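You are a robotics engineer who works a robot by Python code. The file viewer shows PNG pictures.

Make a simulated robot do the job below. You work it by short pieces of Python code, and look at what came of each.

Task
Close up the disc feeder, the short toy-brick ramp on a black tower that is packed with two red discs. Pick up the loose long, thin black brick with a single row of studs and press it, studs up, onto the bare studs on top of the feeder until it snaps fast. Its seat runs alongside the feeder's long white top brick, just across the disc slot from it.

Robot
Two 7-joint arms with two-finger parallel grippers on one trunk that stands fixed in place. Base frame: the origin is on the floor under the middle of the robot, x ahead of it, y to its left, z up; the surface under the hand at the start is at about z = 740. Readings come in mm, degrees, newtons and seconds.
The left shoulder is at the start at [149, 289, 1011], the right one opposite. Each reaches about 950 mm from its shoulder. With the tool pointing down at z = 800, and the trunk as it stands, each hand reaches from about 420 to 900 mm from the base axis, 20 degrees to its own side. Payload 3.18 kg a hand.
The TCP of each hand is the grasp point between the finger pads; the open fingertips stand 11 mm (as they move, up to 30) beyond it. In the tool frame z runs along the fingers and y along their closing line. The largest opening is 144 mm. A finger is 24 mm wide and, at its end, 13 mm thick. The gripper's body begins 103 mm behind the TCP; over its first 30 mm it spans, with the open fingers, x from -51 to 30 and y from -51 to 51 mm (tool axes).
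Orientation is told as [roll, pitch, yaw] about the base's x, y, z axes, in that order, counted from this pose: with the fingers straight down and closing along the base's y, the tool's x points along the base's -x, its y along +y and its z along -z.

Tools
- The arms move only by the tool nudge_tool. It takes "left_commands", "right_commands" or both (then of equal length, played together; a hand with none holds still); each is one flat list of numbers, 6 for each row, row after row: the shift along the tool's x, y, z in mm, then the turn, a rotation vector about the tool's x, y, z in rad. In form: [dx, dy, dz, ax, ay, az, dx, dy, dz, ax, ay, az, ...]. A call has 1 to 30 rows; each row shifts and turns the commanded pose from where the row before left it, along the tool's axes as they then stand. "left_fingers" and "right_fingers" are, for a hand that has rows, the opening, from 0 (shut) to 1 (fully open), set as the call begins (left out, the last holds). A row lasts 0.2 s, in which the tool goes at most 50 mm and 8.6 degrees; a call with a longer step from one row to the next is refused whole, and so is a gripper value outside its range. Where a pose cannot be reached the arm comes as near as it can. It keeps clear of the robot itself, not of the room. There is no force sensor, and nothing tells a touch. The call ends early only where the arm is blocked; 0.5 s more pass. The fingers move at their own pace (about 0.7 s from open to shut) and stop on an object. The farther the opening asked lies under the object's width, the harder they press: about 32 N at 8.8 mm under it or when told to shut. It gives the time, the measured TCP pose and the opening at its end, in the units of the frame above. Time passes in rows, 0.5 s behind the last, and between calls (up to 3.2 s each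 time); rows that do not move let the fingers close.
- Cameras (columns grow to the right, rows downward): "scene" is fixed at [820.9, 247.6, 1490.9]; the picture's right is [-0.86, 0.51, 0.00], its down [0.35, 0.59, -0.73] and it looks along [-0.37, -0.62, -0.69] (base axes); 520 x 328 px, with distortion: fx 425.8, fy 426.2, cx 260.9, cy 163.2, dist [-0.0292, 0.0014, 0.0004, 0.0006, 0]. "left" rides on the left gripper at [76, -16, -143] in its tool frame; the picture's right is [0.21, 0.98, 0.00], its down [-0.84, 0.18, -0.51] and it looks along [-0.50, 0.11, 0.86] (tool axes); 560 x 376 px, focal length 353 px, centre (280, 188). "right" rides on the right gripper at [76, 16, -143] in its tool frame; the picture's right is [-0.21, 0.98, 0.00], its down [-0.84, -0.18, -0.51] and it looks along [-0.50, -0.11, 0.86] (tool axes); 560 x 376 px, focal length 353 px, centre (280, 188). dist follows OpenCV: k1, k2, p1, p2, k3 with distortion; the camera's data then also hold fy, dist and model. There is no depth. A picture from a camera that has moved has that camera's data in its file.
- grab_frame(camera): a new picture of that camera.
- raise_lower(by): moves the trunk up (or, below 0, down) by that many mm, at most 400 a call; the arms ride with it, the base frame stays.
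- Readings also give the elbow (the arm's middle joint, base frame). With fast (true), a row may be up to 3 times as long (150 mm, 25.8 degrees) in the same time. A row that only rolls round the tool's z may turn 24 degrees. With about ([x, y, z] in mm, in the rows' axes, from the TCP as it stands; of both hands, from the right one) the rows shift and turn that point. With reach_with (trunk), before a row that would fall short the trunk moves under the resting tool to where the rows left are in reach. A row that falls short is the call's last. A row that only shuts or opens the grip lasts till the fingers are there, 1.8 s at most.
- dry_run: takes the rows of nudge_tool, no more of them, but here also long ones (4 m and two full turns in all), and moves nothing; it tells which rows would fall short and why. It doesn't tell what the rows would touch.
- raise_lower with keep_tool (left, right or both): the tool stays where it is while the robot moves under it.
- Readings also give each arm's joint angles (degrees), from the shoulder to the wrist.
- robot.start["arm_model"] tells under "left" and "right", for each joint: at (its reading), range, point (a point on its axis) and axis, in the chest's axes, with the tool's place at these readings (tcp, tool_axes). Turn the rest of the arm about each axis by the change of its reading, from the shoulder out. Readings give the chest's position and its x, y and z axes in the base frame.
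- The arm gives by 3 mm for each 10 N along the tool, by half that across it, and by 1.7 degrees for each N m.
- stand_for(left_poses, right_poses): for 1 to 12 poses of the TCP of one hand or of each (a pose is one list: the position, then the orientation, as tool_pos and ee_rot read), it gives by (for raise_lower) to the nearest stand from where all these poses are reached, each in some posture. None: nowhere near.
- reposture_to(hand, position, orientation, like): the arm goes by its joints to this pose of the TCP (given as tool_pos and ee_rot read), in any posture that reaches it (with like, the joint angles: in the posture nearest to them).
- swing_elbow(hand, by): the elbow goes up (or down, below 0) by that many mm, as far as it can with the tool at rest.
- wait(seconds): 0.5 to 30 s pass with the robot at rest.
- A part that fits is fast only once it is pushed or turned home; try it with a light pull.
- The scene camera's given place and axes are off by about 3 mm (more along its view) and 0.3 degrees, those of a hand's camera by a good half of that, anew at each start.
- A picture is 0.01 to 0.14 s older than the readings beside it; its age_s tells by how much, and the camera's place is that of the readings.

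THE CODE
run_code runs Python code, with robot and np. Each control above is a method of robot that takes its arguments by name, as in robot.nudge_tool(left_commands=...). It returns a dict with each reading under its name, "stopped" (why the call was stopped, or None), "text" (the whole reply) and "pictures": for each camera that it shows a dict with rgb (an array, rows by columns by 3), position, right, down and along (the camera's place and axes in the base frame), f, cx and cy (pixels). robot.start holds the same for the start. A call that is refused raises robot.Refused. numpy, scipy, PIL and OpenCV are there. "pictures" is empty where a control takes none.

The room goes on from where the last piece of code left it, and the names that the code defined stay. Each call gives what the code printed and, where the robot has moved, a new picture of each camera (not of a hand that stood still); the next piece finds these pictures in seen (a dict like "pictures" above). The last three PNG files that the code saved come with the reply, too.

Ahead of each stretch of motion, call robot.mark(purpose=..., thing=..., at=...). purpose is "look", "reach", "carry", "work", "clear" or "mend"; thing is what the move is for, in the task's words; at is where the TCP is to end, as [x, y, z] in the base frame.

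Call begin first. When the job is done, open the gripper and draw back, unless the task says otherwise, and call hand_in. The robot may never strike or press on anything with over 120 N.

Request:
begin()

```text
The code runs in /workdir/runs/start0.
time_s: 0.0
left_tool_pos: [489.4, 71.9, 1053.5]
left_ee_rot: [0.0, 0.1, 0.0]
left_opening: 143.8
left_joint angles: [156.5, 21.9, -86.0, 100.0, -95.8, 124.9, -140.8]
left_elbow: [427.0, 396.3, 1224.4]
right_tool_pos: [477.5, -492.1, 1052.9]
right_ee_rot: [0.0, -0.1, 0.0]
right_opening: 143.7
right_joint angles: [33.5, 124.5, 16.6, 103.1, -94.5, 124.5, 157.0]
right_elbow: [162.6, -582.2, 1227.0]
trunk travel left (down, up): [-100.0, 269.0]
chest position: [130.8, 0.3, 1020.6]
chest axes: [[0.8747, 0.0002, -0.4846], [-0.0002, 1.0, 0.0], [0.4846, 0.0001, 0.8747]]
at 0 s; pictures: scene, right, left
```

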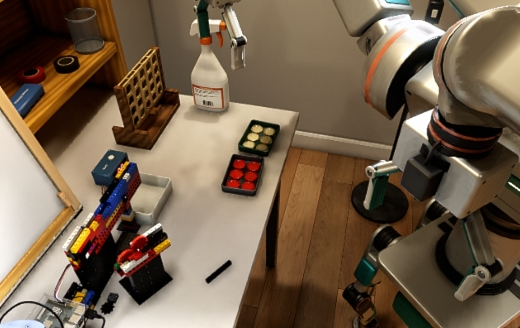

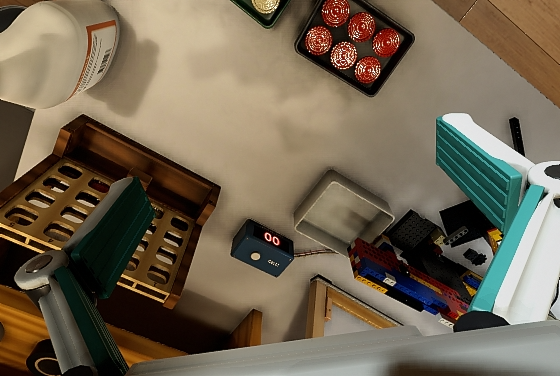

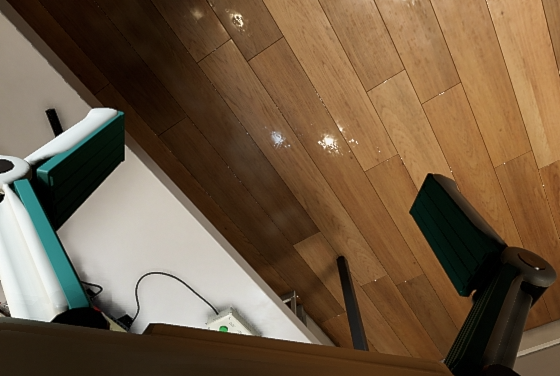

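```python
import numpy as np, cv2
from PIL import Image
st=robot.start
print(st.keys())
for k,v in st.items():
    if k not in('pictures','text'): print(k,v)
for c,p in st['pictures'].items():
    print(c,{k:v for k,v in p.items() if k!='rgb'})
def up(p,box,s,name):
    im=Image.fromarray(p['rgb']).crop(box)
    im=im.resize((im.width*s,im.height*s),Image.BICUBIC); im.save(name)
P=st['pictures']
up(P['scene'],(40,140,260,328),5,'a.png')
up(P['right'],(330,90,560,340),4,'b.png')
up(P['scene'],(0,0,520,328),3,'c.png')
```

```text
dict_keys(['stopped', 'text', 'time_s', 'left_tool_pos', 'left_ee_rot', 'left_opening', 'left_joint angles', 'left_elbow', 'right_tool_pos', 'right_ee_rot', 'right_opening', 'right_joint angles', 'right_elbow', 'trunk travel left (down, up)', 'chest position', 'chest axes', 'pictures', 'arm_model'])
stopped None
time_s 0.0
left_tool_pos [489.4, 71.9, 1053.5]
left_ee_rot [0.0, 0.1, 0.0]
left_opening 143.8
left_joint angles [156.5, 21.9, -86.0, 100.0, -95.8, 124.9, -140.8]
left_elbow [427.0, 396.3, 1224.4]
right_tool_pos [477.5, -492.1, 1052.9]
right_ee_rot [0.0, -0.1, 0.0]
right_opening 143.7
right_joint angles [33.5, 124.5, 16.6, 103.1, -94.5, 124.5, 157.0]
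right_elbow [162.6, -582.2, 1227.0]
trunk travel left (down, up) [-100.0, 269.0]
chest position [130.8, 0.3, 1020.6]
chest axes [[0.8747, 0.0002, -0.4846], [-0.0002, 1.0, 0.0], [0.4846, 0.0001, 0.8747]]
arm_model {'left': {'at': [156.52, 21.86, -85.98, 99.99, -95.8, 124.92, -140.81], 'range': [[-66.0, 170.0], [-23.0, 147.0], [-147.0, 147.0], [2.0, 144.0], [-164.0, 164.0], [-164.0, 164.0], [-172.0, 172.0]], 'point': [[20.0, 215.6, 0.0], [20.0, 288.6, 0.0], [60.4, 329.2, 93.0], [157.2, 395.2, 321.4], [171.0, 296.6, 372.7], [175.2, 73.5, 421.9], [201.9, 73.5, 373.8]], 'axis': [[0.0, -1.0, 0.0], [-0.9172, 0.0, 0.3985], [-0.3698, -0.3723, -0.8512], [0.9253, -0.065, -0.3735], [-0.0183, 0.9764, -0.2153], [0.2361, 0.6715, 0.7023], [-0.4847, 0.0004, 0.8747]], 'slides': [False, False, False, False, False, False, False], 'tcp': [296.9, 73.4, 202.4], 'tool_axes': [[-0.8747, -0.0004, -0.4847], [-0.0001, 1.0, -0.0006], [0.4847, -0.0004, -0.8747]]}, 'right': {'at': [33.49, 124.45, 16.6, 103.1, -94.55, 124.52, 156.96], 'range': [[-66.0, 170.0], [-23.0, 147.0], [-147.0, 147.0], [2.0, 144.0], [-164.0, 164.0], [-164.0, 164.0], [-172.0, 172.0]], 'point': [[20.0, -215.6, 0.0], [20.0, -288.6, 0.0], [-14.1, -378.6, 51.5], [-72.7, -583.7, 194.4], [0.2, -570.6, 278.4], [165.3, -491.9, 415.3], [191.9, -491.9, 367.2]], 'axis': [[0.0, -1.0, 0.0], [-0.834, 0.0, -0.5518], [-0.3122, -0.8246, 0.4718], [-0.6743, 0.5421, 0.5013], [0.7225, 0.3444, 0.5994], [0.5392, 0.7966, -0.2732], [0.484, 0.0001, -0.8751]], 'slides': [False, False, False, False, False, False, False], 'tcp': [286.8, -491.9, 195.7], 'tool_axes': [[-0.8751, 0.0009, -0.484], [0.0007, 1.0, 0.0005], [0.484, 0.0001, -0.8751]]}}
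scene {'position': array([ 820.9,  247.6, 1490.9]), 'right': array([-0.8589,  0.5122,  0.    ]), 'down': array([ 0.3513,  0.5891, -0.7277]), 'along': array([-0.3727, -0.625 , -0.6859]), 'f': 425.8, 'cx': 260.9, 'cy': 163.2, 'fy': 426.2, 'dist': array([-0.0292,  0.0014,  0.0004,  0.0006,  0.    ]), 'model': 'radial', 'age_s': 0.031}
right {'position': array([ 400.3, -475.1, 1195.8]), 'right': array([ 2.085e-01,  9.780e-01, -4.000e-04]), 'down': array([ 0.8432, -0.1795,  0.5067]), 'along': array([ 0.4955, -0.106 , -0.8621]), 'f': 353.0, 'cx': 280.0, 'cy': 188.0, 'age_s': 0.033}
left {'position': array([ 412.8,   58.5, 1196.3]), 'right': array([-2.100e-01,  9.777e-01,  3.000e-04]), 'down': array([0.844 , 0.1811, 0.5048]), 'along': array([ 0.4935,  0.1063, -0.8633]), 'f': 353.0, 'cx': 280.0, 'cy': 188.0, 'age_s': 0.033}
at 0 s; pictures: a.png, b.png, c.png
```

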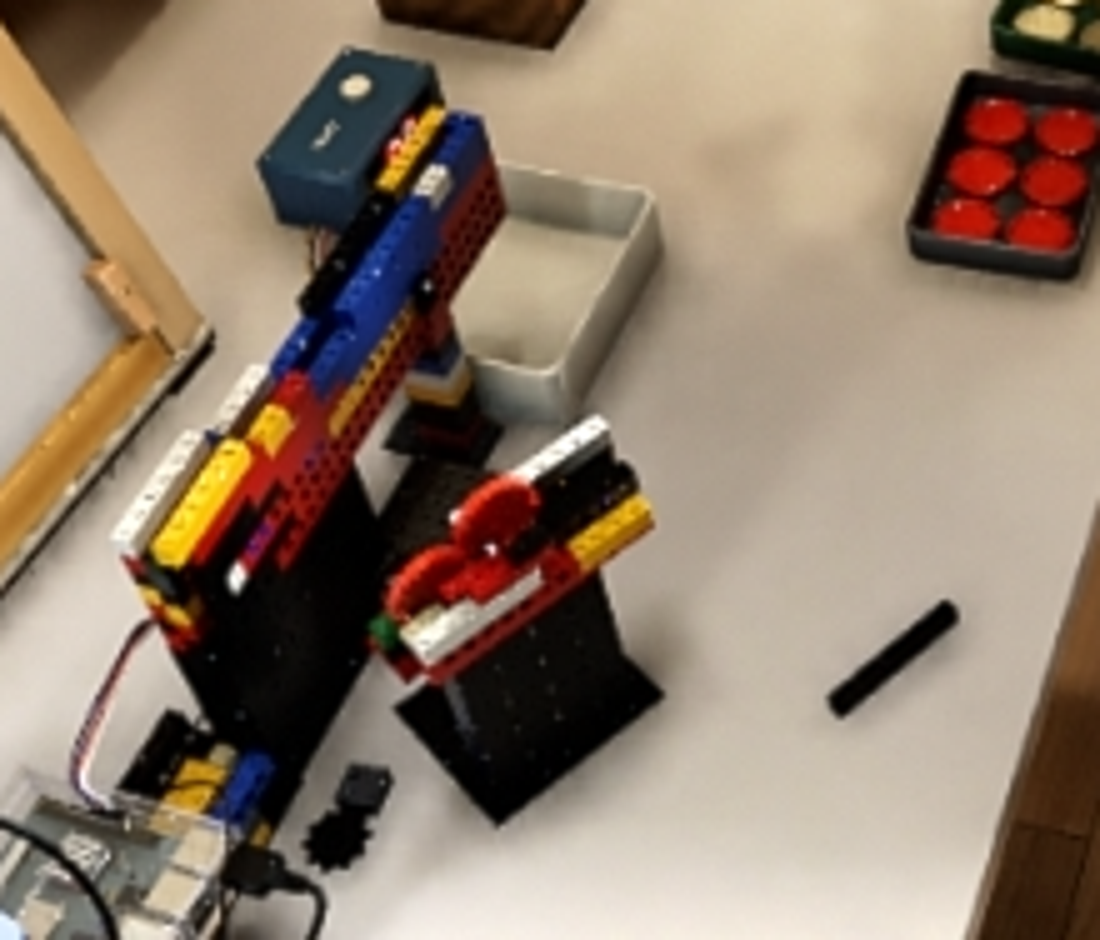

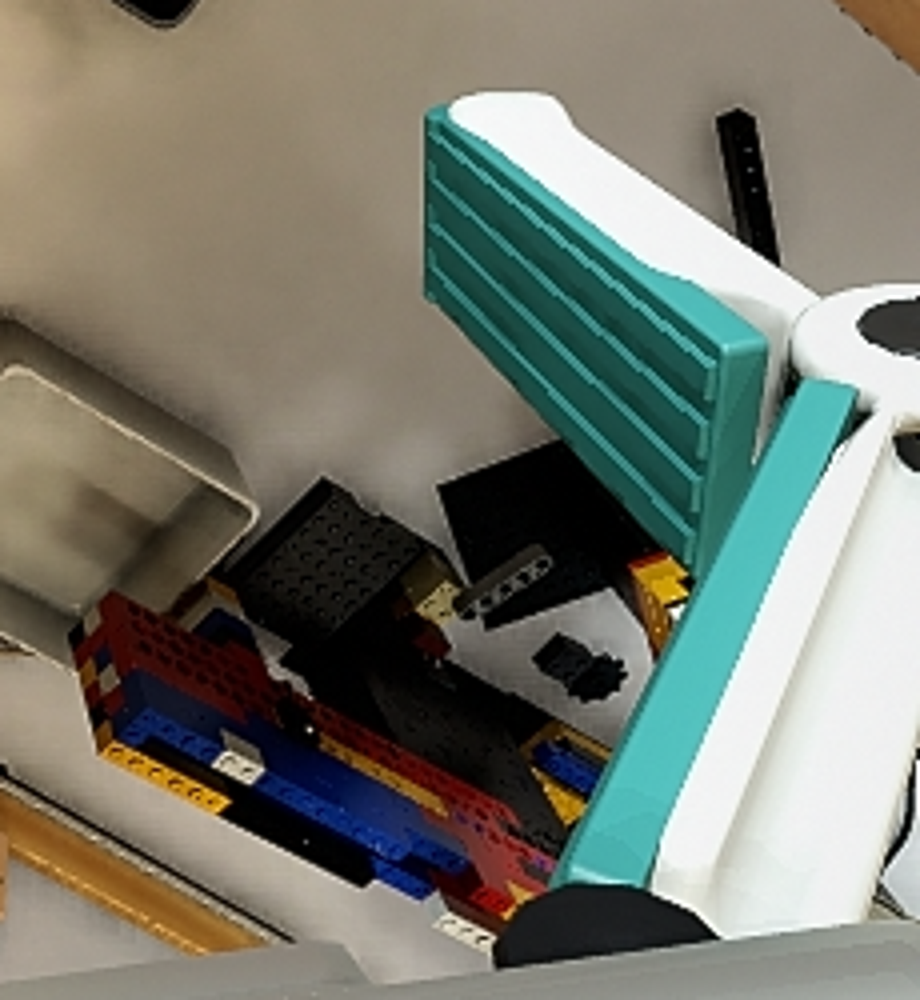

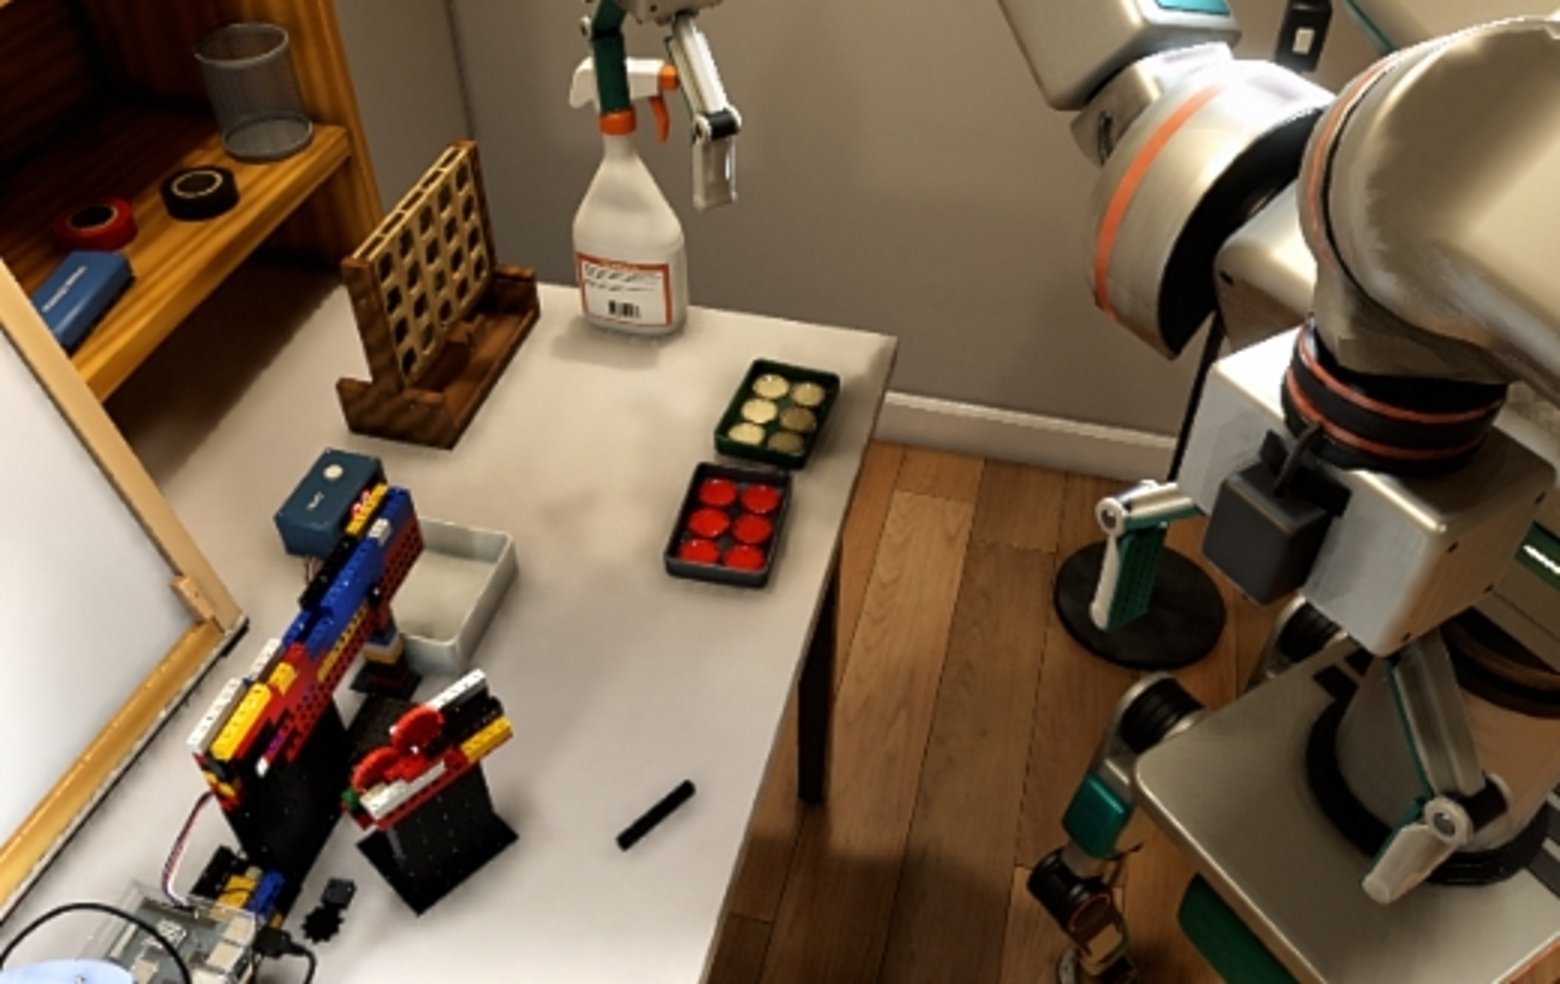

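```python
from scipy.spatial.transform import Rotation as Rot
def ray(p,u,v):
    fy=p.get('fy',p['f'])
    if 'dist' in p and p['dist'] is not None:
        K=np.array([[p['f'],0,p['cx']],[0,fy,p['cy']],[0,0,1]])
        x,y=cv2.undistortPoints(np.array([[[u,v]]],float),K,np.array(p['dist']))[0,0]
    else:
        x,y=(u-p['cx'])/p['f'],(v-p['cy'])/fy
    d=p['along']+x*p['right']+y*p['down']
    return np.array(p['position']),d/np.linalg.norm(d)
def onz(p,u,v,z):
    o,d=ray(p,u,v); return o+d*(z-o[2])/d[2]
def proj(p,X):
    X=np.atleast_2d(X)-p['position']
    x=X@p['right']/(X@p['along']); y=X@p['down']/(X@p['along'])
    if 'dist' in p and p['dist'] is not None:
        k1,k2,p1,p2,k3=p['dist']; r2=x*x+y*y; g=1+k1*r2+k2*r2*r2+k3*r2**3
        x,y=x*g+2*p1*x*y+p2*(r2+2*x*x), y*g+p1*(r2+2*y*y)+2*p2*x*y
    return np.c_[p['cx']+p['f']*x,p['cy']+p.get('fy',p['f'])*y]
def tri(obs):
    A=np.zeros((3,3));b=np.zeros(3);rs=[]
    for p,u,v in obs:
        o,d=ray(p,u,v);M=np.eye(3)-np.outer(d,d);A+=M;b+=M@o;rs.append((o,M))
    X=np.linalg.solve(A,b)
    return X,[np.linalg.norm(M@(X-o)) for o,M in rs]
S=P['scene']
def a2s(x,y): return 40+(x+.5)/5-.5,140+(y+.5)/5-.5
def b2r(x,y): return 330+(x+.5)/4-.5,90+(y+.5)/4-.5
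print('brick ends',onz(S,*a2s(838,700),748),onz(S,*a2s(948,610),748))
print('right brick end',onz(P['right'],*b2r(737,118),748), onz(P['left'],51,112,748))
print(tri([(S,*a2s(948,610)),(P['right'],*b2r(737,118)),(P['left'],51,112)]))
for q in[(397,710),(500,825),(663,693)]: print('base',onz(S,*a2s(*q),742))
print(onz(P['right'],*b2r(440,485),742),onz(P['right'],*b2r(488,628),742))
for z in (840,860,880,900):
    print(z,[onz(S,*a2s(*q),z).round() for q in [(598,422),(520,472),(645,500),(420,655),(383,630)]])
up(S,(100,210,190,310),12,'a.png')
up(P['left'],(0,80,160,376),4,'b.png')
```

```text
brick ends [ 680.00186003 -195.98236379  748.        ] [ 623.12926985 -210.74770344  748.        ]
right brick end [ 618.84474018 -206.30581103  748.        ] [ 619.39609535 -202.93726965  748.        ]
(array([ 621.11249711, -206.84536253,  746.86827518]), [np.float64(4.494461679551025), np.float64(2.10270802517863), np.float64(2.8509019561471263)])
base [ 832.18031492 -284.86067197  742.        ]
base [ 813.37097081 -216.3378575   742.        ]
base [ 737.77087591 -238.12121327  742.        ]
[ 752.8720259  -297.49900931  742.        ] [ 830.05113943 -277.00274088  742.        ]
840 [array([ 725., -299.,  840.]), array([ 759., -291.,  840.]), array([ 723., -255.,  840.]), array([ 817., -233.,  840.]), array([ 825., -249.,  840.])]
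860 [array([ 728., -282.,  860.]), array([ 761., -275.,  860.]), array([ 726., -239.,  860.]), array([ 817., -218.,  860.]), array([ 825., -234.,  860.])]
880 [array([ 731., -265.,  880.]), array([ 763., -258.,  880.]), array([ 729., -224.,  880.]), array([ 817., -203.,  880.]), array([ 825., -219.,  880.])]
900 [array([ 734., -249.,  900.]), array([ 765., -242.,  900.]), array([ 732., -209.,  900.]), array([ 817., -188.,  900.]), array([ 825., -204.,  900.])]
at 0 s; pictures: a.png, b.png
```

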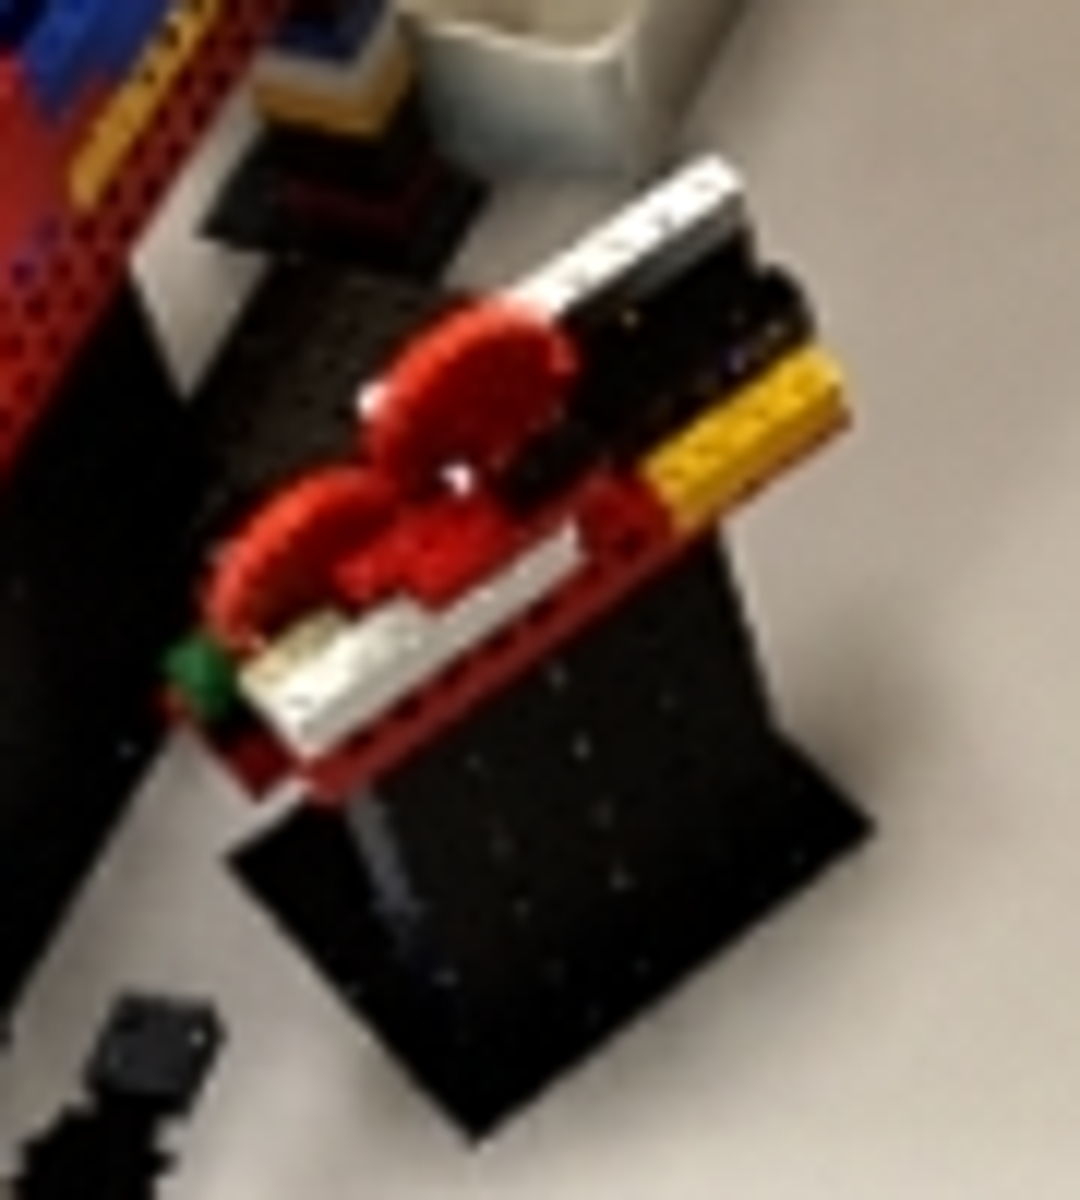

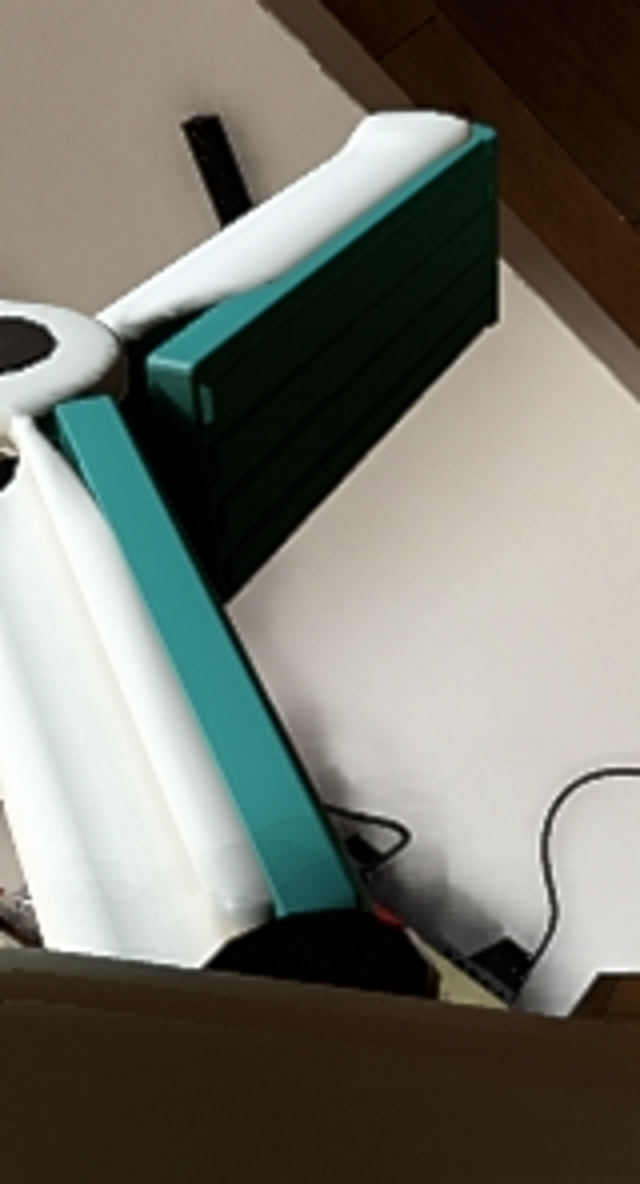

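```python
Rr=P['right']
print('yellow end big ramp',tri([(S,*a2s(437,112)),(Rr,*b2r(108,755))]))
print('white small',tri([(S,*a2s(432,178)),(Rr,*b2r(238,765))]))
print('white',tri([(S,*a2s(258,370)),(Rr,*b2r(440,922))]))
print('feeder yellow',tri([(S,*a2s(645,500)),(Rr,*b2r(640,575))]))
R0=np.diag([-1.,1,-1])
def Rm(rpy): return Rot.from_euler('xyz',rpy,degrees=True).as_matrix()@R0
def rpy(R): return Rot.from_matrix(R@R0.T).as_euler('xyz',degrees=True)
cmd={h:(np.array(st[h+'_tool_pos'],float),Rm(st[h+'_ee_rot'])) for h in('left','right')}
def rows_for(p0,Ra,poses):
    out=[]
    for p,R in poses:
        out+=list(Ra.T@(np.array(p)-p0))+list(Rot.from_matrix(Ra.T@R).as_rotvec())
        p0,Ra=np.array(p,float),R
    return [float(x) for x in out]
def path(p0,Ra,p1,Rb,n=None,step=35,astep=6,ease=True):
    p1=np.array(p1,float); rv=Rot.from_matrix(Ra.T@Rb).as_rotvec()
    if n is None: n=int(max(1,np.ceil(max(np.linalg.norm(p1-p0)/step,np.degrees(np.linalg.norm(rv))/astep))))
    ts=np.arange(1,n+1)/n
    if ease: ts=0.6*ts+0.4*(3*ts**2-2*ts**3)
    return [(p0+(p1-p0)*t,Ra@Rot.from_rotvec(rv*t).as_matrix()) for t in ts]
last=st
def play(h,poses,fingers=None,dry=False):
    global last
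    kw={h+'_commands':rows_for(*cmd[h],poses)}
    if dry: return robot.dry_run(**kw)['text']
    if fingers is not None: kw[h+'_fingers']=float(fingers)
    r=robot.nudge_tool(**kw); last=r
    cmd[h]=(np.array(poses[-1][0],float),poses[-1][1])
    print('t',r['time_s'],'stopped',r['stopped'],'pos',r[h+'_tool_pos'],'rot',r[h+'_ee_rot'],'open',r[h+'_opening'],'| cmd',cmd[h][0].round(1),rpy(cmd[h][1]).round(2))
    return r
def go(h,p,R,fingers=None,dry=False,**k): return play(h,path(*cmd[h],p,R,**k),fingers,dry)
ps=path(*cmd['right'],[690,-245,960],Rm([0,0,15]))
print(play('right',ps,dry=True))
ps2=ps+[(np.array([651,-200,760.]),Rm([0,0,15])),(np.array([651,-200,930.]),Rm([0,0,15])),(np.array([760,-250,890.]),Rm([0,10,15])),(np.array([760,-250,890.]),Rm([0,-10,15]))]
print(play('right',ps2,dry=True))
```

```text
yellow end big ramp (array([ 727.97025484, -450.78811745,  881.96562135]), [np.float64(2.9460316777939384), np.float64(2.94603167779406)])
white small (array([ 741.46815911, -412.67201876,  882.00939404]), [np.float64(3.8419281161333934), np.float64(3.8419281161333005)])
white (array([ 829.49826862, -349.94266632,  880.18465098]), [np.float64(3.2100376173263903), np.float64(3.2100376173264835)])
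feeder yellow (array([ 725.97599874, -266.46539226,  831.88203268]), [np.float64(6.220301447449599), np.float64(6.220301447449651)])
every row is in reach
right hand would fall short: row 11, 12, 13, 14 (row 11: joint 1, 2, 7 at its end (1 is at the shoulder); short by 71.0 mm and 0.0 degrees; another posture of the arm reaches the last pose; with reach_with the robot looks for a place from which the rows are in reach)
at 0 s; pictures: scene
```

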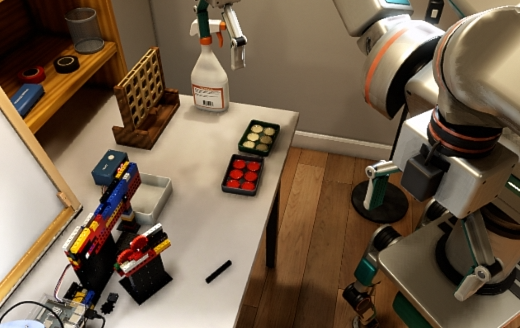

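```python
from scipy.optimize import least_squares
AM=st['arm_model']
def fk(h,q,rd=None,full=False):
    rd=rd or last
    m=AM[h]; R=np.eye(3); t=np.zeros(3); pts=[]
    for i in range(7):
        a=np.array(m['axis'][i]);a=a/np.linalg.norm(a);p=np.array(m['point'][i])
        pts.append(R@p+t)
        Ri=Rot.from_rotvec(a*np.radians(q[i]-m['at'][i])).as_matrix()
        t=t+R@(p-Ri@p); R=R@Ri
    C=np.array(rd['chest axes']).T; c=np.array(rd['chest position'])
    pos=C@(R@np.array(m['tcp'])+t)+c; Rt=C@R@np.array(m['tool_axes']).T
    if full: return pos,Rt,[C@x+c for x in pts]
    return pos,Rt
for h in('left','right'):
    p,R,pts=fk(h,st[h+'_joint angles'],full=True); print(p.round(1),R.round(3),np.round(pts))
def ik(h,p,R,q0,w=0.02):
    lim=np.array(AM[h]['range'])
    def f(q):
        pp,RR=fk(h,q)
        return np.r_[pp-p,200*Rot.from_matrix(RR@R.T).as_rotvec(),w*(q-q0)]
    s=least_squares(f,np.clip(q0,lim[:,0]+1,lim[:,1]-1),bounds=(lim[:,0],lim[:,1]))
    return s.x,np.linalg.norm(s.fun[:6])
rng=np.random.default_rng(0)
for h in('right','left'):
  lim=np.array(AM[h]['range'])
  for tgt in ([651,-200,760],[760,-250,890]):
    print(h,tgt)
    print(' from now',[np.round(x,1) for x in ik(h,np.array(tgt),Rm([0,0,15]),np.array(st[h+'_joint angles']))])
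    sols=[]
    for k in range(25):
        q,e=ik(h,np.array(tgt),Rm([0,0,15]),rng.uniform(lim[:,0],lim[:,1]),w=0.005)
        if e<1: sols.append((np.min(np.minimum(q-lim[:,0],lim[:,1]-q)),q))
    for m,q in sorted(sols,key=lambda x:-x[0])[:10]: print('  ',round(m),q.round(),fk(h,q,full=True)[2][3].round())
```

```text
[ 488.8   74.  1053.6] [[-1.    -0.001 -0.   ]
 [-0.001  1.    -0.001]
 [ 0.    -0.001 -1.   ]] [[ 148.  216. 1011.]
 [ 148.  289. 1011.]
 [ 229.  330. 1073.]
 [ 424.  396. 1225.]
 [ 461.  297. 1264.]
 [ 489.   74. 1305.]
 [ 489.   74. 1250.]]
[ 476.6 -491.3 1053. ] [[-1.     0.001 -0.001]
 [ 0.001  1.    -0.   ]
 [ 0.001 -0.    -1.   ]] [[ 148. -215. 1011.]
 [ 148. -288. 1011.]
 [ 143. -378. 1073.]
 [ 161. -583. 1226.]
 [ 266. -570. 1264.]
 [ 477. -491. 1304.]
 [ 477. -491. 1249.]]
right [651, -200, 760]
 from now [array([ -66. ,  147. ,   98.6,   89.4, -134.5,  124.7,  172. ]), np.float64(31.9)]
   39 [ 115.   36.  -85.   97.  125. -114.   84.] [ 460. -478.  992.]
   38 [ 126.   36. -100.   97.  126. -101.   77.] [ 460. -476. 1046.]
   37 [ 106.   35.  -72.   97.  126. -127.   90.] [ 459. -470.  949.]
   11 [ 141.   31. -120.   97.  -97.   83. -161.] [ 456. -455. 1116.]
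   4 [ 122.   36.  -94.   97. -121.  106. -168.] [ 460. -478. 1025.]
   3 [ -55.  144.   81.   97.  126. -102.   77.] [ 460. -477. 1041.]
   0 [  90.   27.  -48.   97.  139. -164.  114.] [ 452. -430.  865.]
   0 [ -43.  147.   65.   97. -102.   88. -162.] [ 458. -463. 1097.]
   0 [  97.   31.  -59.   97. -164.  143.  166.] [ 456. -453.  902.]
   0 [-43. 147.  65.  97. 129. -88.  70.] [ 458. -463. 1097.]
right [760, -250, 890]
 from now [array([ -48.7,  147. ,   89.9,   73. , -121.4,  116.6,  166.6]), np.float64(19.6)]
   27 [ 124.   26.  -76.   64.  137. -136.   74.] [ 486. -423. 1046.]
   26 [ 124.   26.  -76.   64.  138. -135.   73.] [ 486. -423. 1048.]
   24 [ 130.   27.  -89.   64.  140. -125.   66.] [ 480. -427. 1078.]
   18 [ 123.   26.  -74.   64. -146.  137.  151.] [ 487. -422. 1044.]
   18 [ 119.   25.  -65.   64.  137. -146.   81.] [ 491. -415. 1021.]
   10 [ 147.   23. -123.   64.  154. -101.   48.] [ 461. -406. 1159.]
   4 [ 114.   22.  -55.   64.  140. -160.   91.] [ 495. -403.  998.]
   0 [ 118.   24.  -63.   64. -164.  149.  141.] [ 492. -413. 1017.]
   0 [156. -23. 144.  64.  15.  92. 119.] [ 438. -163. 1194.]
left [651, -200, 760]
 from now [array([ 119. ,  -23. ,  -90.1,   42.8, -123. ,  104. , -131.8]), np.float64(17.3)]
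left [760, -250, 890]
 from now [array([ 130.7,  -23. ,  -90. ,   33. , -109.5,   92.3, -135.9]), np.float64(86.8)]
at 0 s; pictures: none, as the robot has not moved
```

```python
def c2s(x,y): return (x+.5)/3-.5,(y+.5)/3-.5
b=onz(S,*c2s(630,305),740); print('bottle base',b)
o,d=ray(S,*c2s(620,60)); t=((b-o)[:2]@d[:2])/(d[:2]@d[:2]); print('bottle top',o+t*d)
print('c4',onz(S,*c2s(450,447),740),onz(S,*c2s(540,305),740))
q0=np.array(st['right_joint angles'])
look=np.array([660,-235,980.])
for yaw,like in[(15,[124,30,-85,90,130,-120,80]),(15,[110,35,-72,97,126,-127,90]),(15,[125,30,-85,90,-140,130,155]),(15,[141,31,-120,97,-97,83,-161]),(-165,[130,31,-100,97,-110,100,10])]:
    q,e=ik('right',look,Rm([0,0,yaw]),np.array(like,float))
    print(yaw,q.round(),round(e,2))
    for t in np.linspace(0,1,9):
        p,R,pts=fk('right',q0+(q-q0)*t,full=True); print('   ',p.round(),R[:,2].round(2),'elbow',pts[3].round())
```

```text
bottle base [ 406.34954867 -752.12406766  740.        ]
bottle top [ 395.16718931 -747.33915468  999.42285481]
c4 [ 639.39700763 -637.6765851   740.        ] [ 484.84938317 -799.23491521  740.        ]
15 [ 143.   35.  -91.   85.  157. -132.   85.] 0.01
    [ 477. -491. 1053.] [-0. -0. -1.] elbow [ 161. -583. 1226.]
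    [ 539. -451. 1075.] [ 0.35  0.53 -0.77] elbow [ 133. -622. 1159.]
    [ 610. -449. 1171.] [ 0.63  0.76 -0.15] elbow [ 137. -645. 1087.]
    [ 683. -523. 1243.] [0.79 0.5  0.36] elbow [ 173. -652. 1027.]
    [ 776. -582. 1207.] [0.92 0.13 0.36] elbow [ 233. -643.  990.]
    [ 854. -524. 1099.] [ 0.99  0.08 -0.06] elbow [ 303. -618.  984.]
    [ 849. -380. 1004.] [ 0.79  0.27 -0.55] elbow [ 369. -580. 1011.]
    [ 758. -266.  962.] [ 0.36  0.29 -0.89] elbow [ 417. -530. 1065.]
    [ 660. -235.  980.] [ 0.  0. -1.] elbow [ 438. -471. 1137.]
15 [ 137.   35.  -82.   85.  158. -141.   93.] 0.01
    [ 477. -491. 1053.] [-0. -0. -1.] elbow [ 161. -583. 1226.]
    [ 543. -449. 1078.] [ 0.37  0.53 -0.76] elbow [ 134. -622. 1160.]
    [ 615. -449. 1181.] [ 0.65  0.75 -0.13] elbow [ 139. -645. 1088.]
    [ 685. -533. 1254.] [0.8  0.46 0.38] elbow [ 174. -652. 1027.]
    [ 774. -601. 1210.] [0.94 0.07 0.35] elbow [ 231. -643.  987.]
    [ 849. -543. 1092.] [ 0.99  0.03 -0.1 ] elbow [ 301. -618.  977.]
    [ 839. -393.  994.] [ 0.77  0.25 -0.59] elbow [ 368. -580.  998.]
    [ 748. -274.  958.] [ 0.32  0.29 -0.9 ] elbow [ 421. -529. 1046.]
    [ 660. -235.  980.] [ 0.  0. -1.] elbow [ 448. -470. 1113.]
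15 [ 135.   34.  -80.   85. -134.  143.  162.] 0.0
    [ 477. -491. 1053.] [-0. -0. -1.] elbow [ 161. -583. 1226.]
    [ 465. -542. 1023.] [ 0.06  0.16 -0.99] elbow [ 135. -622. 1160.]
    [ 473. -559.  977.] [ 0.08  0.31 -0.95] elbow [ 139. -645. 1088.]
    [ 501. -541.  934.] [ 0.07  0.43 -0.9 ] elbow [ 174. -652. 1027.]
    [ 542. -495.  906.] [ 0.01  0.49 -0.87] elbow [ 231. -643.  986.]
    [ 585. -430.  900.] [-0.05  0.49 -0.87] elbow [ 301. -618.  974.]
    [ 621. -358.  913.] [-0.1   0.4  -0.91] elbow [ 368. -579.  994.]
    [ 645. -290.  941.] [-0.09  0.23 -0.97] elbow [ 422. -529. 1041.]
    [ 660. -235.  980.] [ 0.  0. -1.] elbow [ 451. -469. 1106.]
15 [ 163.   34. -119.   93.  -90.  101. -172.] 28.05
    [ 477. -491. 1053.] [-0. -0. -1.] elbow [ 161. -583. 1226.]
    [ 467. -535. 1014.] [ 0.08  0.21 -0.97] elbow [ 127. -623. 1156.]
    [ 483. -534.  963.] [ 0.12  0.41 -0.9 ] elbow [ 133. -647. 1081.]
    [ 521. -490.  924.] [ 0.1   0.56 -0.82] elbow [ 176. -652. 1022.]
    [ 565. -418.  907.] [ 0.03  0.63 -0.78] elbow [ 243. -641.  996.]
    [ 598. -336.  910.] [-0.05  0.6  -0.8 ] elbow [ 314. -614. 1009.]
    [ 618. -266.  923.] [-0.09  0.48 -0.87] elbow [ 371. -574. 1059.]
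    [ 633. -227.  941.] [-0.04  0.27 -0.96] elbow [ 399. -523. 1135.]
    [ 652. -229.  973.] [ 0.09  0.   -1.  ] elbow [ 389. -467. 1221.]
-165 [ 151.   34. -103.   85. -106.  121.   -7.] 0.01
    [ 477. -491. 1053.] [-0. -0. -1.] elbow [ 161. -583. 1226.]
    [ 466. -539. 1019.] [ 0.07  0.2  -0.98] elbow [ 131. -622. 1157.]
    [ 478. -547.  970.] [ 0.1   0.38 -0.92] elbow [ 136. -646. 1084.]
    [ 512. -517.  928.] [ 0.08  0.52 -0.85] elbow [ 175. -652. 1024.]
    [ 556. -458.  905.] [ 0.01  0.6  -0.8 ] elbow [ 238. -642.  991.]
    [ 596. -384.  904.] [-0.07  0.58 -0.81] elbow [ 309. -616.  993.]
    [ 624. -313.  919.] [-0.13  0.46 -0.88] elbow [ 372. -576. 1030.]
    [ 643. -260.  943.] [-0.11  0.26 -0.96] elbow [ 413. -526. 1094.]
    [ 660. -235.  980.] [ 0.  0. -1.] elbow [ 422. -467. 1173.]
at 0 s; pictures: none, as the robot has not moved
```

```python
print('board corner',onz(S,*c2s(245,625),745),onz(S,*c2s(5,915),745))
look=np.array([700,-262,1010.])
for like in([135,34,-85,85,-125,135,75],[148,34,-100,85,-110,122,80]):
    q,e=ik('right',look,Rm([0,0,-75]),np.array(like,float)); print(q.round(),e)
    for t in np.linspace(0,1,9):
        p,R,pts=fk('right',q0+(q-q0)*t,full=True); print('   ',p.round(),R[:,2].round(2),'elbow',pts[3].round())
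    for tp,yw in[([745,-262,935],-75),([700,-225,900],-130),([651,-200,765],-165),([755,-258,890],-165)]:
        q,e=ik('right',np.array(tp),Rm([0,0,yw]),q); print(' ->',tp,yw,q.round(),round(e,2))
```

```text
board corner [ 849.16298027 -515.22957256  745.        ] [1042.99909236 -348.31853529  745.        ]
[ 151.   31. -104.   71. -111.  128. -111.] 0.04305359843801298
    [ 477. -491. 1053.] [-0. -0. -1.] elbow [ 161. -583. 1226.]
    [ 468. -547. 1021.] [ 0.08  0.21 -0.97] elbow [ 131. -624. 1155.]
    [ 482. -562.  971.] [ 0.11  0.4  -0.91] elbow [ 139. -647. 1080.]
    [ 520. -537.  926.] [ 0.09  0.55 -0.83] elbow [ 181. -652. 1019.]
    [ 570. -481.  900.] [ 0.02  0.62 -0.78] elbow [ 247. -639.  987.]
    [ 617. -409.  900.] [-0.08  0.6  -0.8 ] elbow [ 321. -610.  991.]
    [ 654. -339.  919.] [-0.14  0.48 -0.86] elbow [ 385. -566. 1031.]
    [ 680. -287.  955.] [-0.11  0.28 -0.95] elbow [ 425. -511. 1098.]
    [ 700. -262. 1010.] [ 0.  0. -1.] elbow [ 431. -448. 1179.]
 -> [745, -262, 935] -75 [ 142.   28. -103.   66. -112.  120. -110.] 0.0
 -> [700, -225, 900] -130 [ 135.   32.  -92.   81. -119.  121.  -42.] 0.02
 -> [651, -200, 765] -165 [ 116.   36.  -85.   97. -130.  115.    8.] 0.01
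 -> [755, -258, 890] -165 [ 131.   29.  -90.   66. -126.  124.  -20.] 0.01
[ 156.   29. -112.   71. -101.  121. -109.] 0.04418065366565329
    [ 477. -491. 1053.] [-0. -0. -1.] elbow [ 161. -583. 1226.]
    [ 468. -545. 1018.] [ 0.08  0.23 -0.97] elbow [ 130. -624. 1153.]
    [ 484. -557.  966.] [ 0.11  0.43 -0.89] elbow [ 139. -647. 1077.]
    [ 524. -526.  921.] [ 0.08  0.59 -0.81] elbow [ 184. -652. 1016.]
    [ 574. -464.  898.] [-0.    0.66 -0.75] elbow [ 252. -638.  987.]
    [ 620. -389.  898.] [-0.1   0.63 -0.77] elbow [ 327. -607.  996.]
    [ 653. -320.  918.] [-0.16  0.5  -0.85] elbow [ 389. -561. 1042.]
    [ 679. -275.  952.] [-0.13  0.28 -0.95] elbow [ 423. -505. 1114.]
    [ 700. -262. 1010.] [ 0.  0. -1.] elbow [ 422. -442. 1199.]
 -> [745, -262, 935] -75 [ 146.   27. -112.   66. -102.  114. -108.] 0.0
 -> [700, -225, 900] -130 [ 142.   31. -104.   81. -107.  112.  -39.] 0.02
 -> [651, -200, 765] -165 [ 126.   36.  -99.   97. -117.  102.   14.] 0.01
 -> [755, -258, 890] -165 [ 138.   28. -102.   66. -112.  115.  -16.] 0.02
at 0 s; pictures: none, as the robot has not moved
```

```python
look=np.array([715,-262,985.])
q,e=ik('right',look,Rm([0,0,105]),np.array([142,30,-95,72,-118,128,70.])); print(q.round(),e)
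robot.mark(purpose='reach',thing='loose long thin black brick',at=[715,-262,985])
try:
    r=robot.reposture_to(hand='right',position=[715,-262,985],orientation=[0,0,105],like=[float(x) for x in q.round(1)])
    print(r['text']); last=r
    cmd['right']=(look.copy(),Rm([0,0,105]))
except robot.Refused as ex: print('refused',ex)
```

```text
[ 144.   31.  -97.   70. -119.  130.   68.] 0.0012172965539952467
time_s: 5.1
left_tool_pos: [489.5, 71.9, 1053.3]
left_ee_rot: [0.0, 0.1, 0.0]
left_opening: 143.8
left_joint angles: [155.8, 21.9, -86.2, 100.1, -95.8, 124.5, -140.7]
left_elbow: [423.7, 397.0, 1223.9]
right_tool_pos: [715.7, -260.6, 984.4]
right_ee_rot: [0.1, -0.2, 105.1]
right_opening: 143.9
right_joint angles: [143.0, 30.8, -95.9, 69.7, -119.5, 130.5, 67.6]
right_elbow: [449.3, -448.0, 1145.9]
trunk travel left (down, up): [-100.0, 269.0]
chest position: [129.4, 0.0, 1024.5]
chest axes: [[0.8791, 0.0, -0.4766], [0.0, 1.0, 0.0], [0.4766, 0.0, 0.8791]]
at 5 s; pictures: scene, right
```

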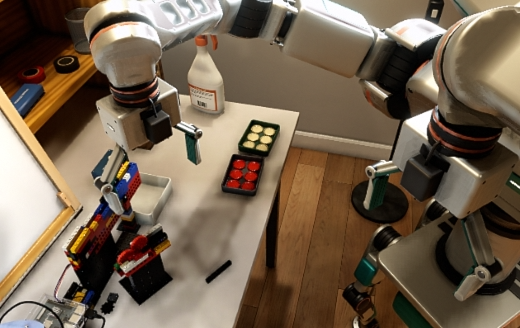

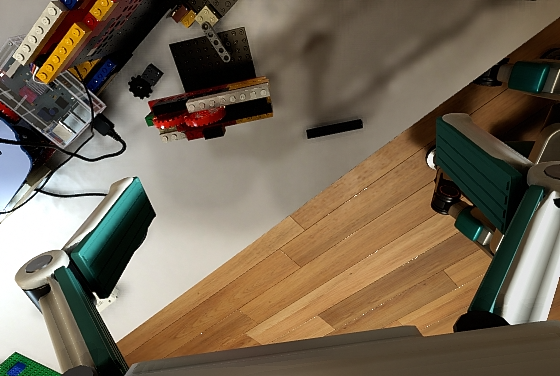

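```python
V1=seen['right']; S1=seen['scene']
print({k:v for k,v in V1.items() if k!='rgb'})
def upg(p,box,s,name,gam=1.0,rgb=None,pts=None,lines=None):
    a=(p['rgb'] if rgb is None else rgb).astype(float)/255
    a=(np.clip(a,0,1)**gam*255).astype(np.uint8)
    im=Image.fromarray(a).crop(box); im=np.array(im.resize((im.width*s,im.height*s),Image.BICUBIC))
    def T(X):
        uv=proj(p,X); return ((uv-np.array(box[:2])+.5)*s-.5)
    if pts is not None:
        for u in T(pts): cv2.circle(im,(int(round(u[0])),int(round(u[1]))),2,(0,255,0),-1)
    if lines is not None:
        for L in lines:
            u=T(np.array(L)); cv2.polylines(im,[np.round(u*16).astype(np.int32)],False,(0,255,255),1,cv2.LINE_AA,4)
    Image.fromarray(im).save(name)
def avg(cam,n=8):
    fr=[robot.grab_frame(camera=cam)['pictures'][cam] for _ in range(n)]
    p=dict(fr[-1]); p['rgb']=np.mean([f['rgb'].astype(float) for f in fr],0); 
    print('frame sd',np.std([f['rgb'].astype(float) for f in fr],0).mean()); return p
V1=avg('right')
upg(V1,(135,10,285,150),8,'a.png',0.55)
upg(V1,(295,105,375,150),12,'b.png',0.5)
```

```text
{'position': array([ 719.1, -340. , 1128. ]), 'right': array([-0.9986, -0.0522,  0.0041]), 'down': array([-0.0428,  0.8592,  0.5098]), 'along': array([-0.0302,  0.5089, -0.8602]), 'f': 353.0, 'cx': 280.0, 'cy': 188.0, 'age_s': 0.03}
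frame sd 3.732911396027385
at 5 s; pictures: a.png, b.png
```

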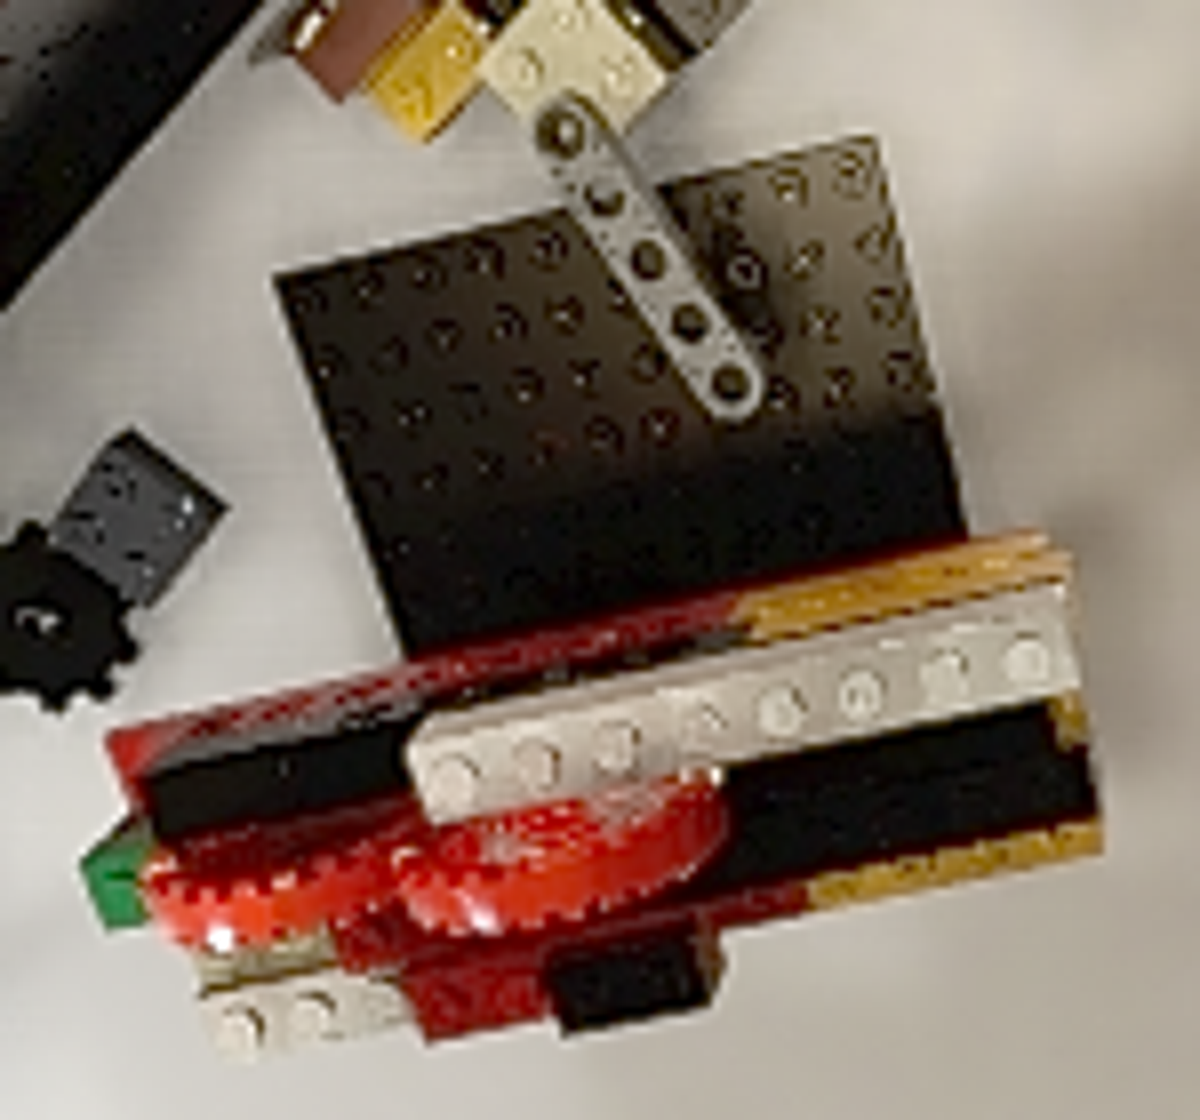

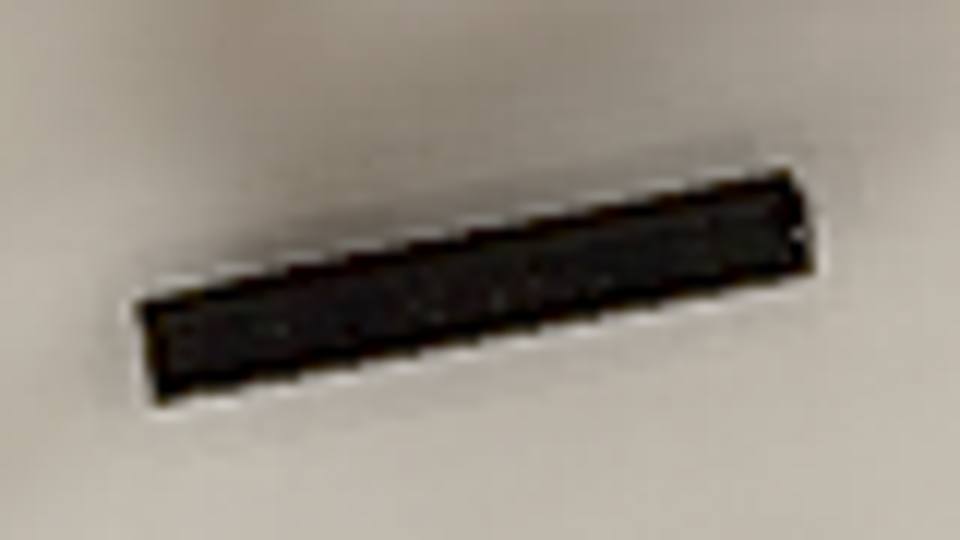

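```python
def un(box,s): return lambda x,y:(box[0]+(x+.5)/s-.5,box[1]+(y+.5)/s-.5)
A1=un((135,10),8); B1=un((295,105),12); Z=un((100,210),12)
for q in[(275,277),(877,137)]: print('base',onz(V1,*A1(*q),743))
print('brick',[onz(V1,*B1(*q),z).round(1) for q,z in[((135,300),740),((790,168),740),((155,405),750),((818,272),750)]])
print('white end stud',tri([(V1,*A1(1027,660)),(S,*Z(700,178))]))
print('white other stud',tri([(V1,*A1(455,780)),(S,*Z(385,395))]))
print('green',tri([(V1,*A1(115,885)),(S,*Z(195,660))]))
print('white low stud',tri([(V1,*A1(240,1030)),(S,*Z(305,700))]))
print('yellow corner',tri([(V1,*A1(1103,850)),(S,*Z(835,365))]))
ws=[(455,780),(538,767),(620,748),(702,727),(782,712),(862,693),(945,676),(1027,660)]
for z in(860,870): 
    X=np.array([onz(V1,*A1(*q),z) for q in ws]); print(z,np.linalg.norm(np.diff(X,axis=0),axis=1).round(2),X[0],X[-1])
S1=avg('scene',12)
upg(S1,(105,210,185,310),12,'a.png',0.5)
upg(V1,(140,68,285,148),9,'b.png',0.35)
```

```text
base [ 827.63807673 -276.88210999  743.        ]
base [ 751.02016398 -297.20358688  743.        ]
brick [array([ 679.6, -190.9,  740. ]), array([ 618.4, -207.4,  740. ]), array([ 677.8, -184.3,  750. ]), array([ 616.6, -200.8,  750. ])]
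white end stud (array([ 729.41709845, -269.96410561,  874.66479763]), [np.float64(2.8198410287363953), np.float64(2.8198410287364877)])
white other stud (array([ 783.08949443, -255.93853267,  872.69992523]), [np.float64(3.94436683947043), np.float64(3.9443668394705824)])
green (array([ 821.62942784, -237.8220557 ,  856.07975691]), [np.float64(3.655191726234015), np.float64(3.6551917262337392)])
white low stud (array([ 810.24223837, -222.91828582,  856.80692967]), [np.float64(3.2586362696413986), np.float64(3.258636269641341)])
yellow corner (array([ 721.60281406, -244.54481401,  851.49670683]), [np.float64(2.5440455648278686), np.float64(2.54404556482787)])
860 [8.29 8.33 8.33 7.92 7.98 8.15 7.99] [ 782.15937428 -250.95286301  860.        ] [ 727.06799162 -265.44138362  860.        ]
870 [7.98 8.01 8.02 7.62 7.68 7.85 7.69] [ 779.80641256 -254.27551737  870.        ] [ 726.7706785  -268.22342154  870.        ]
frame sd 0.7048354992539309
at 5 s; pictures: a.png, b.png
```

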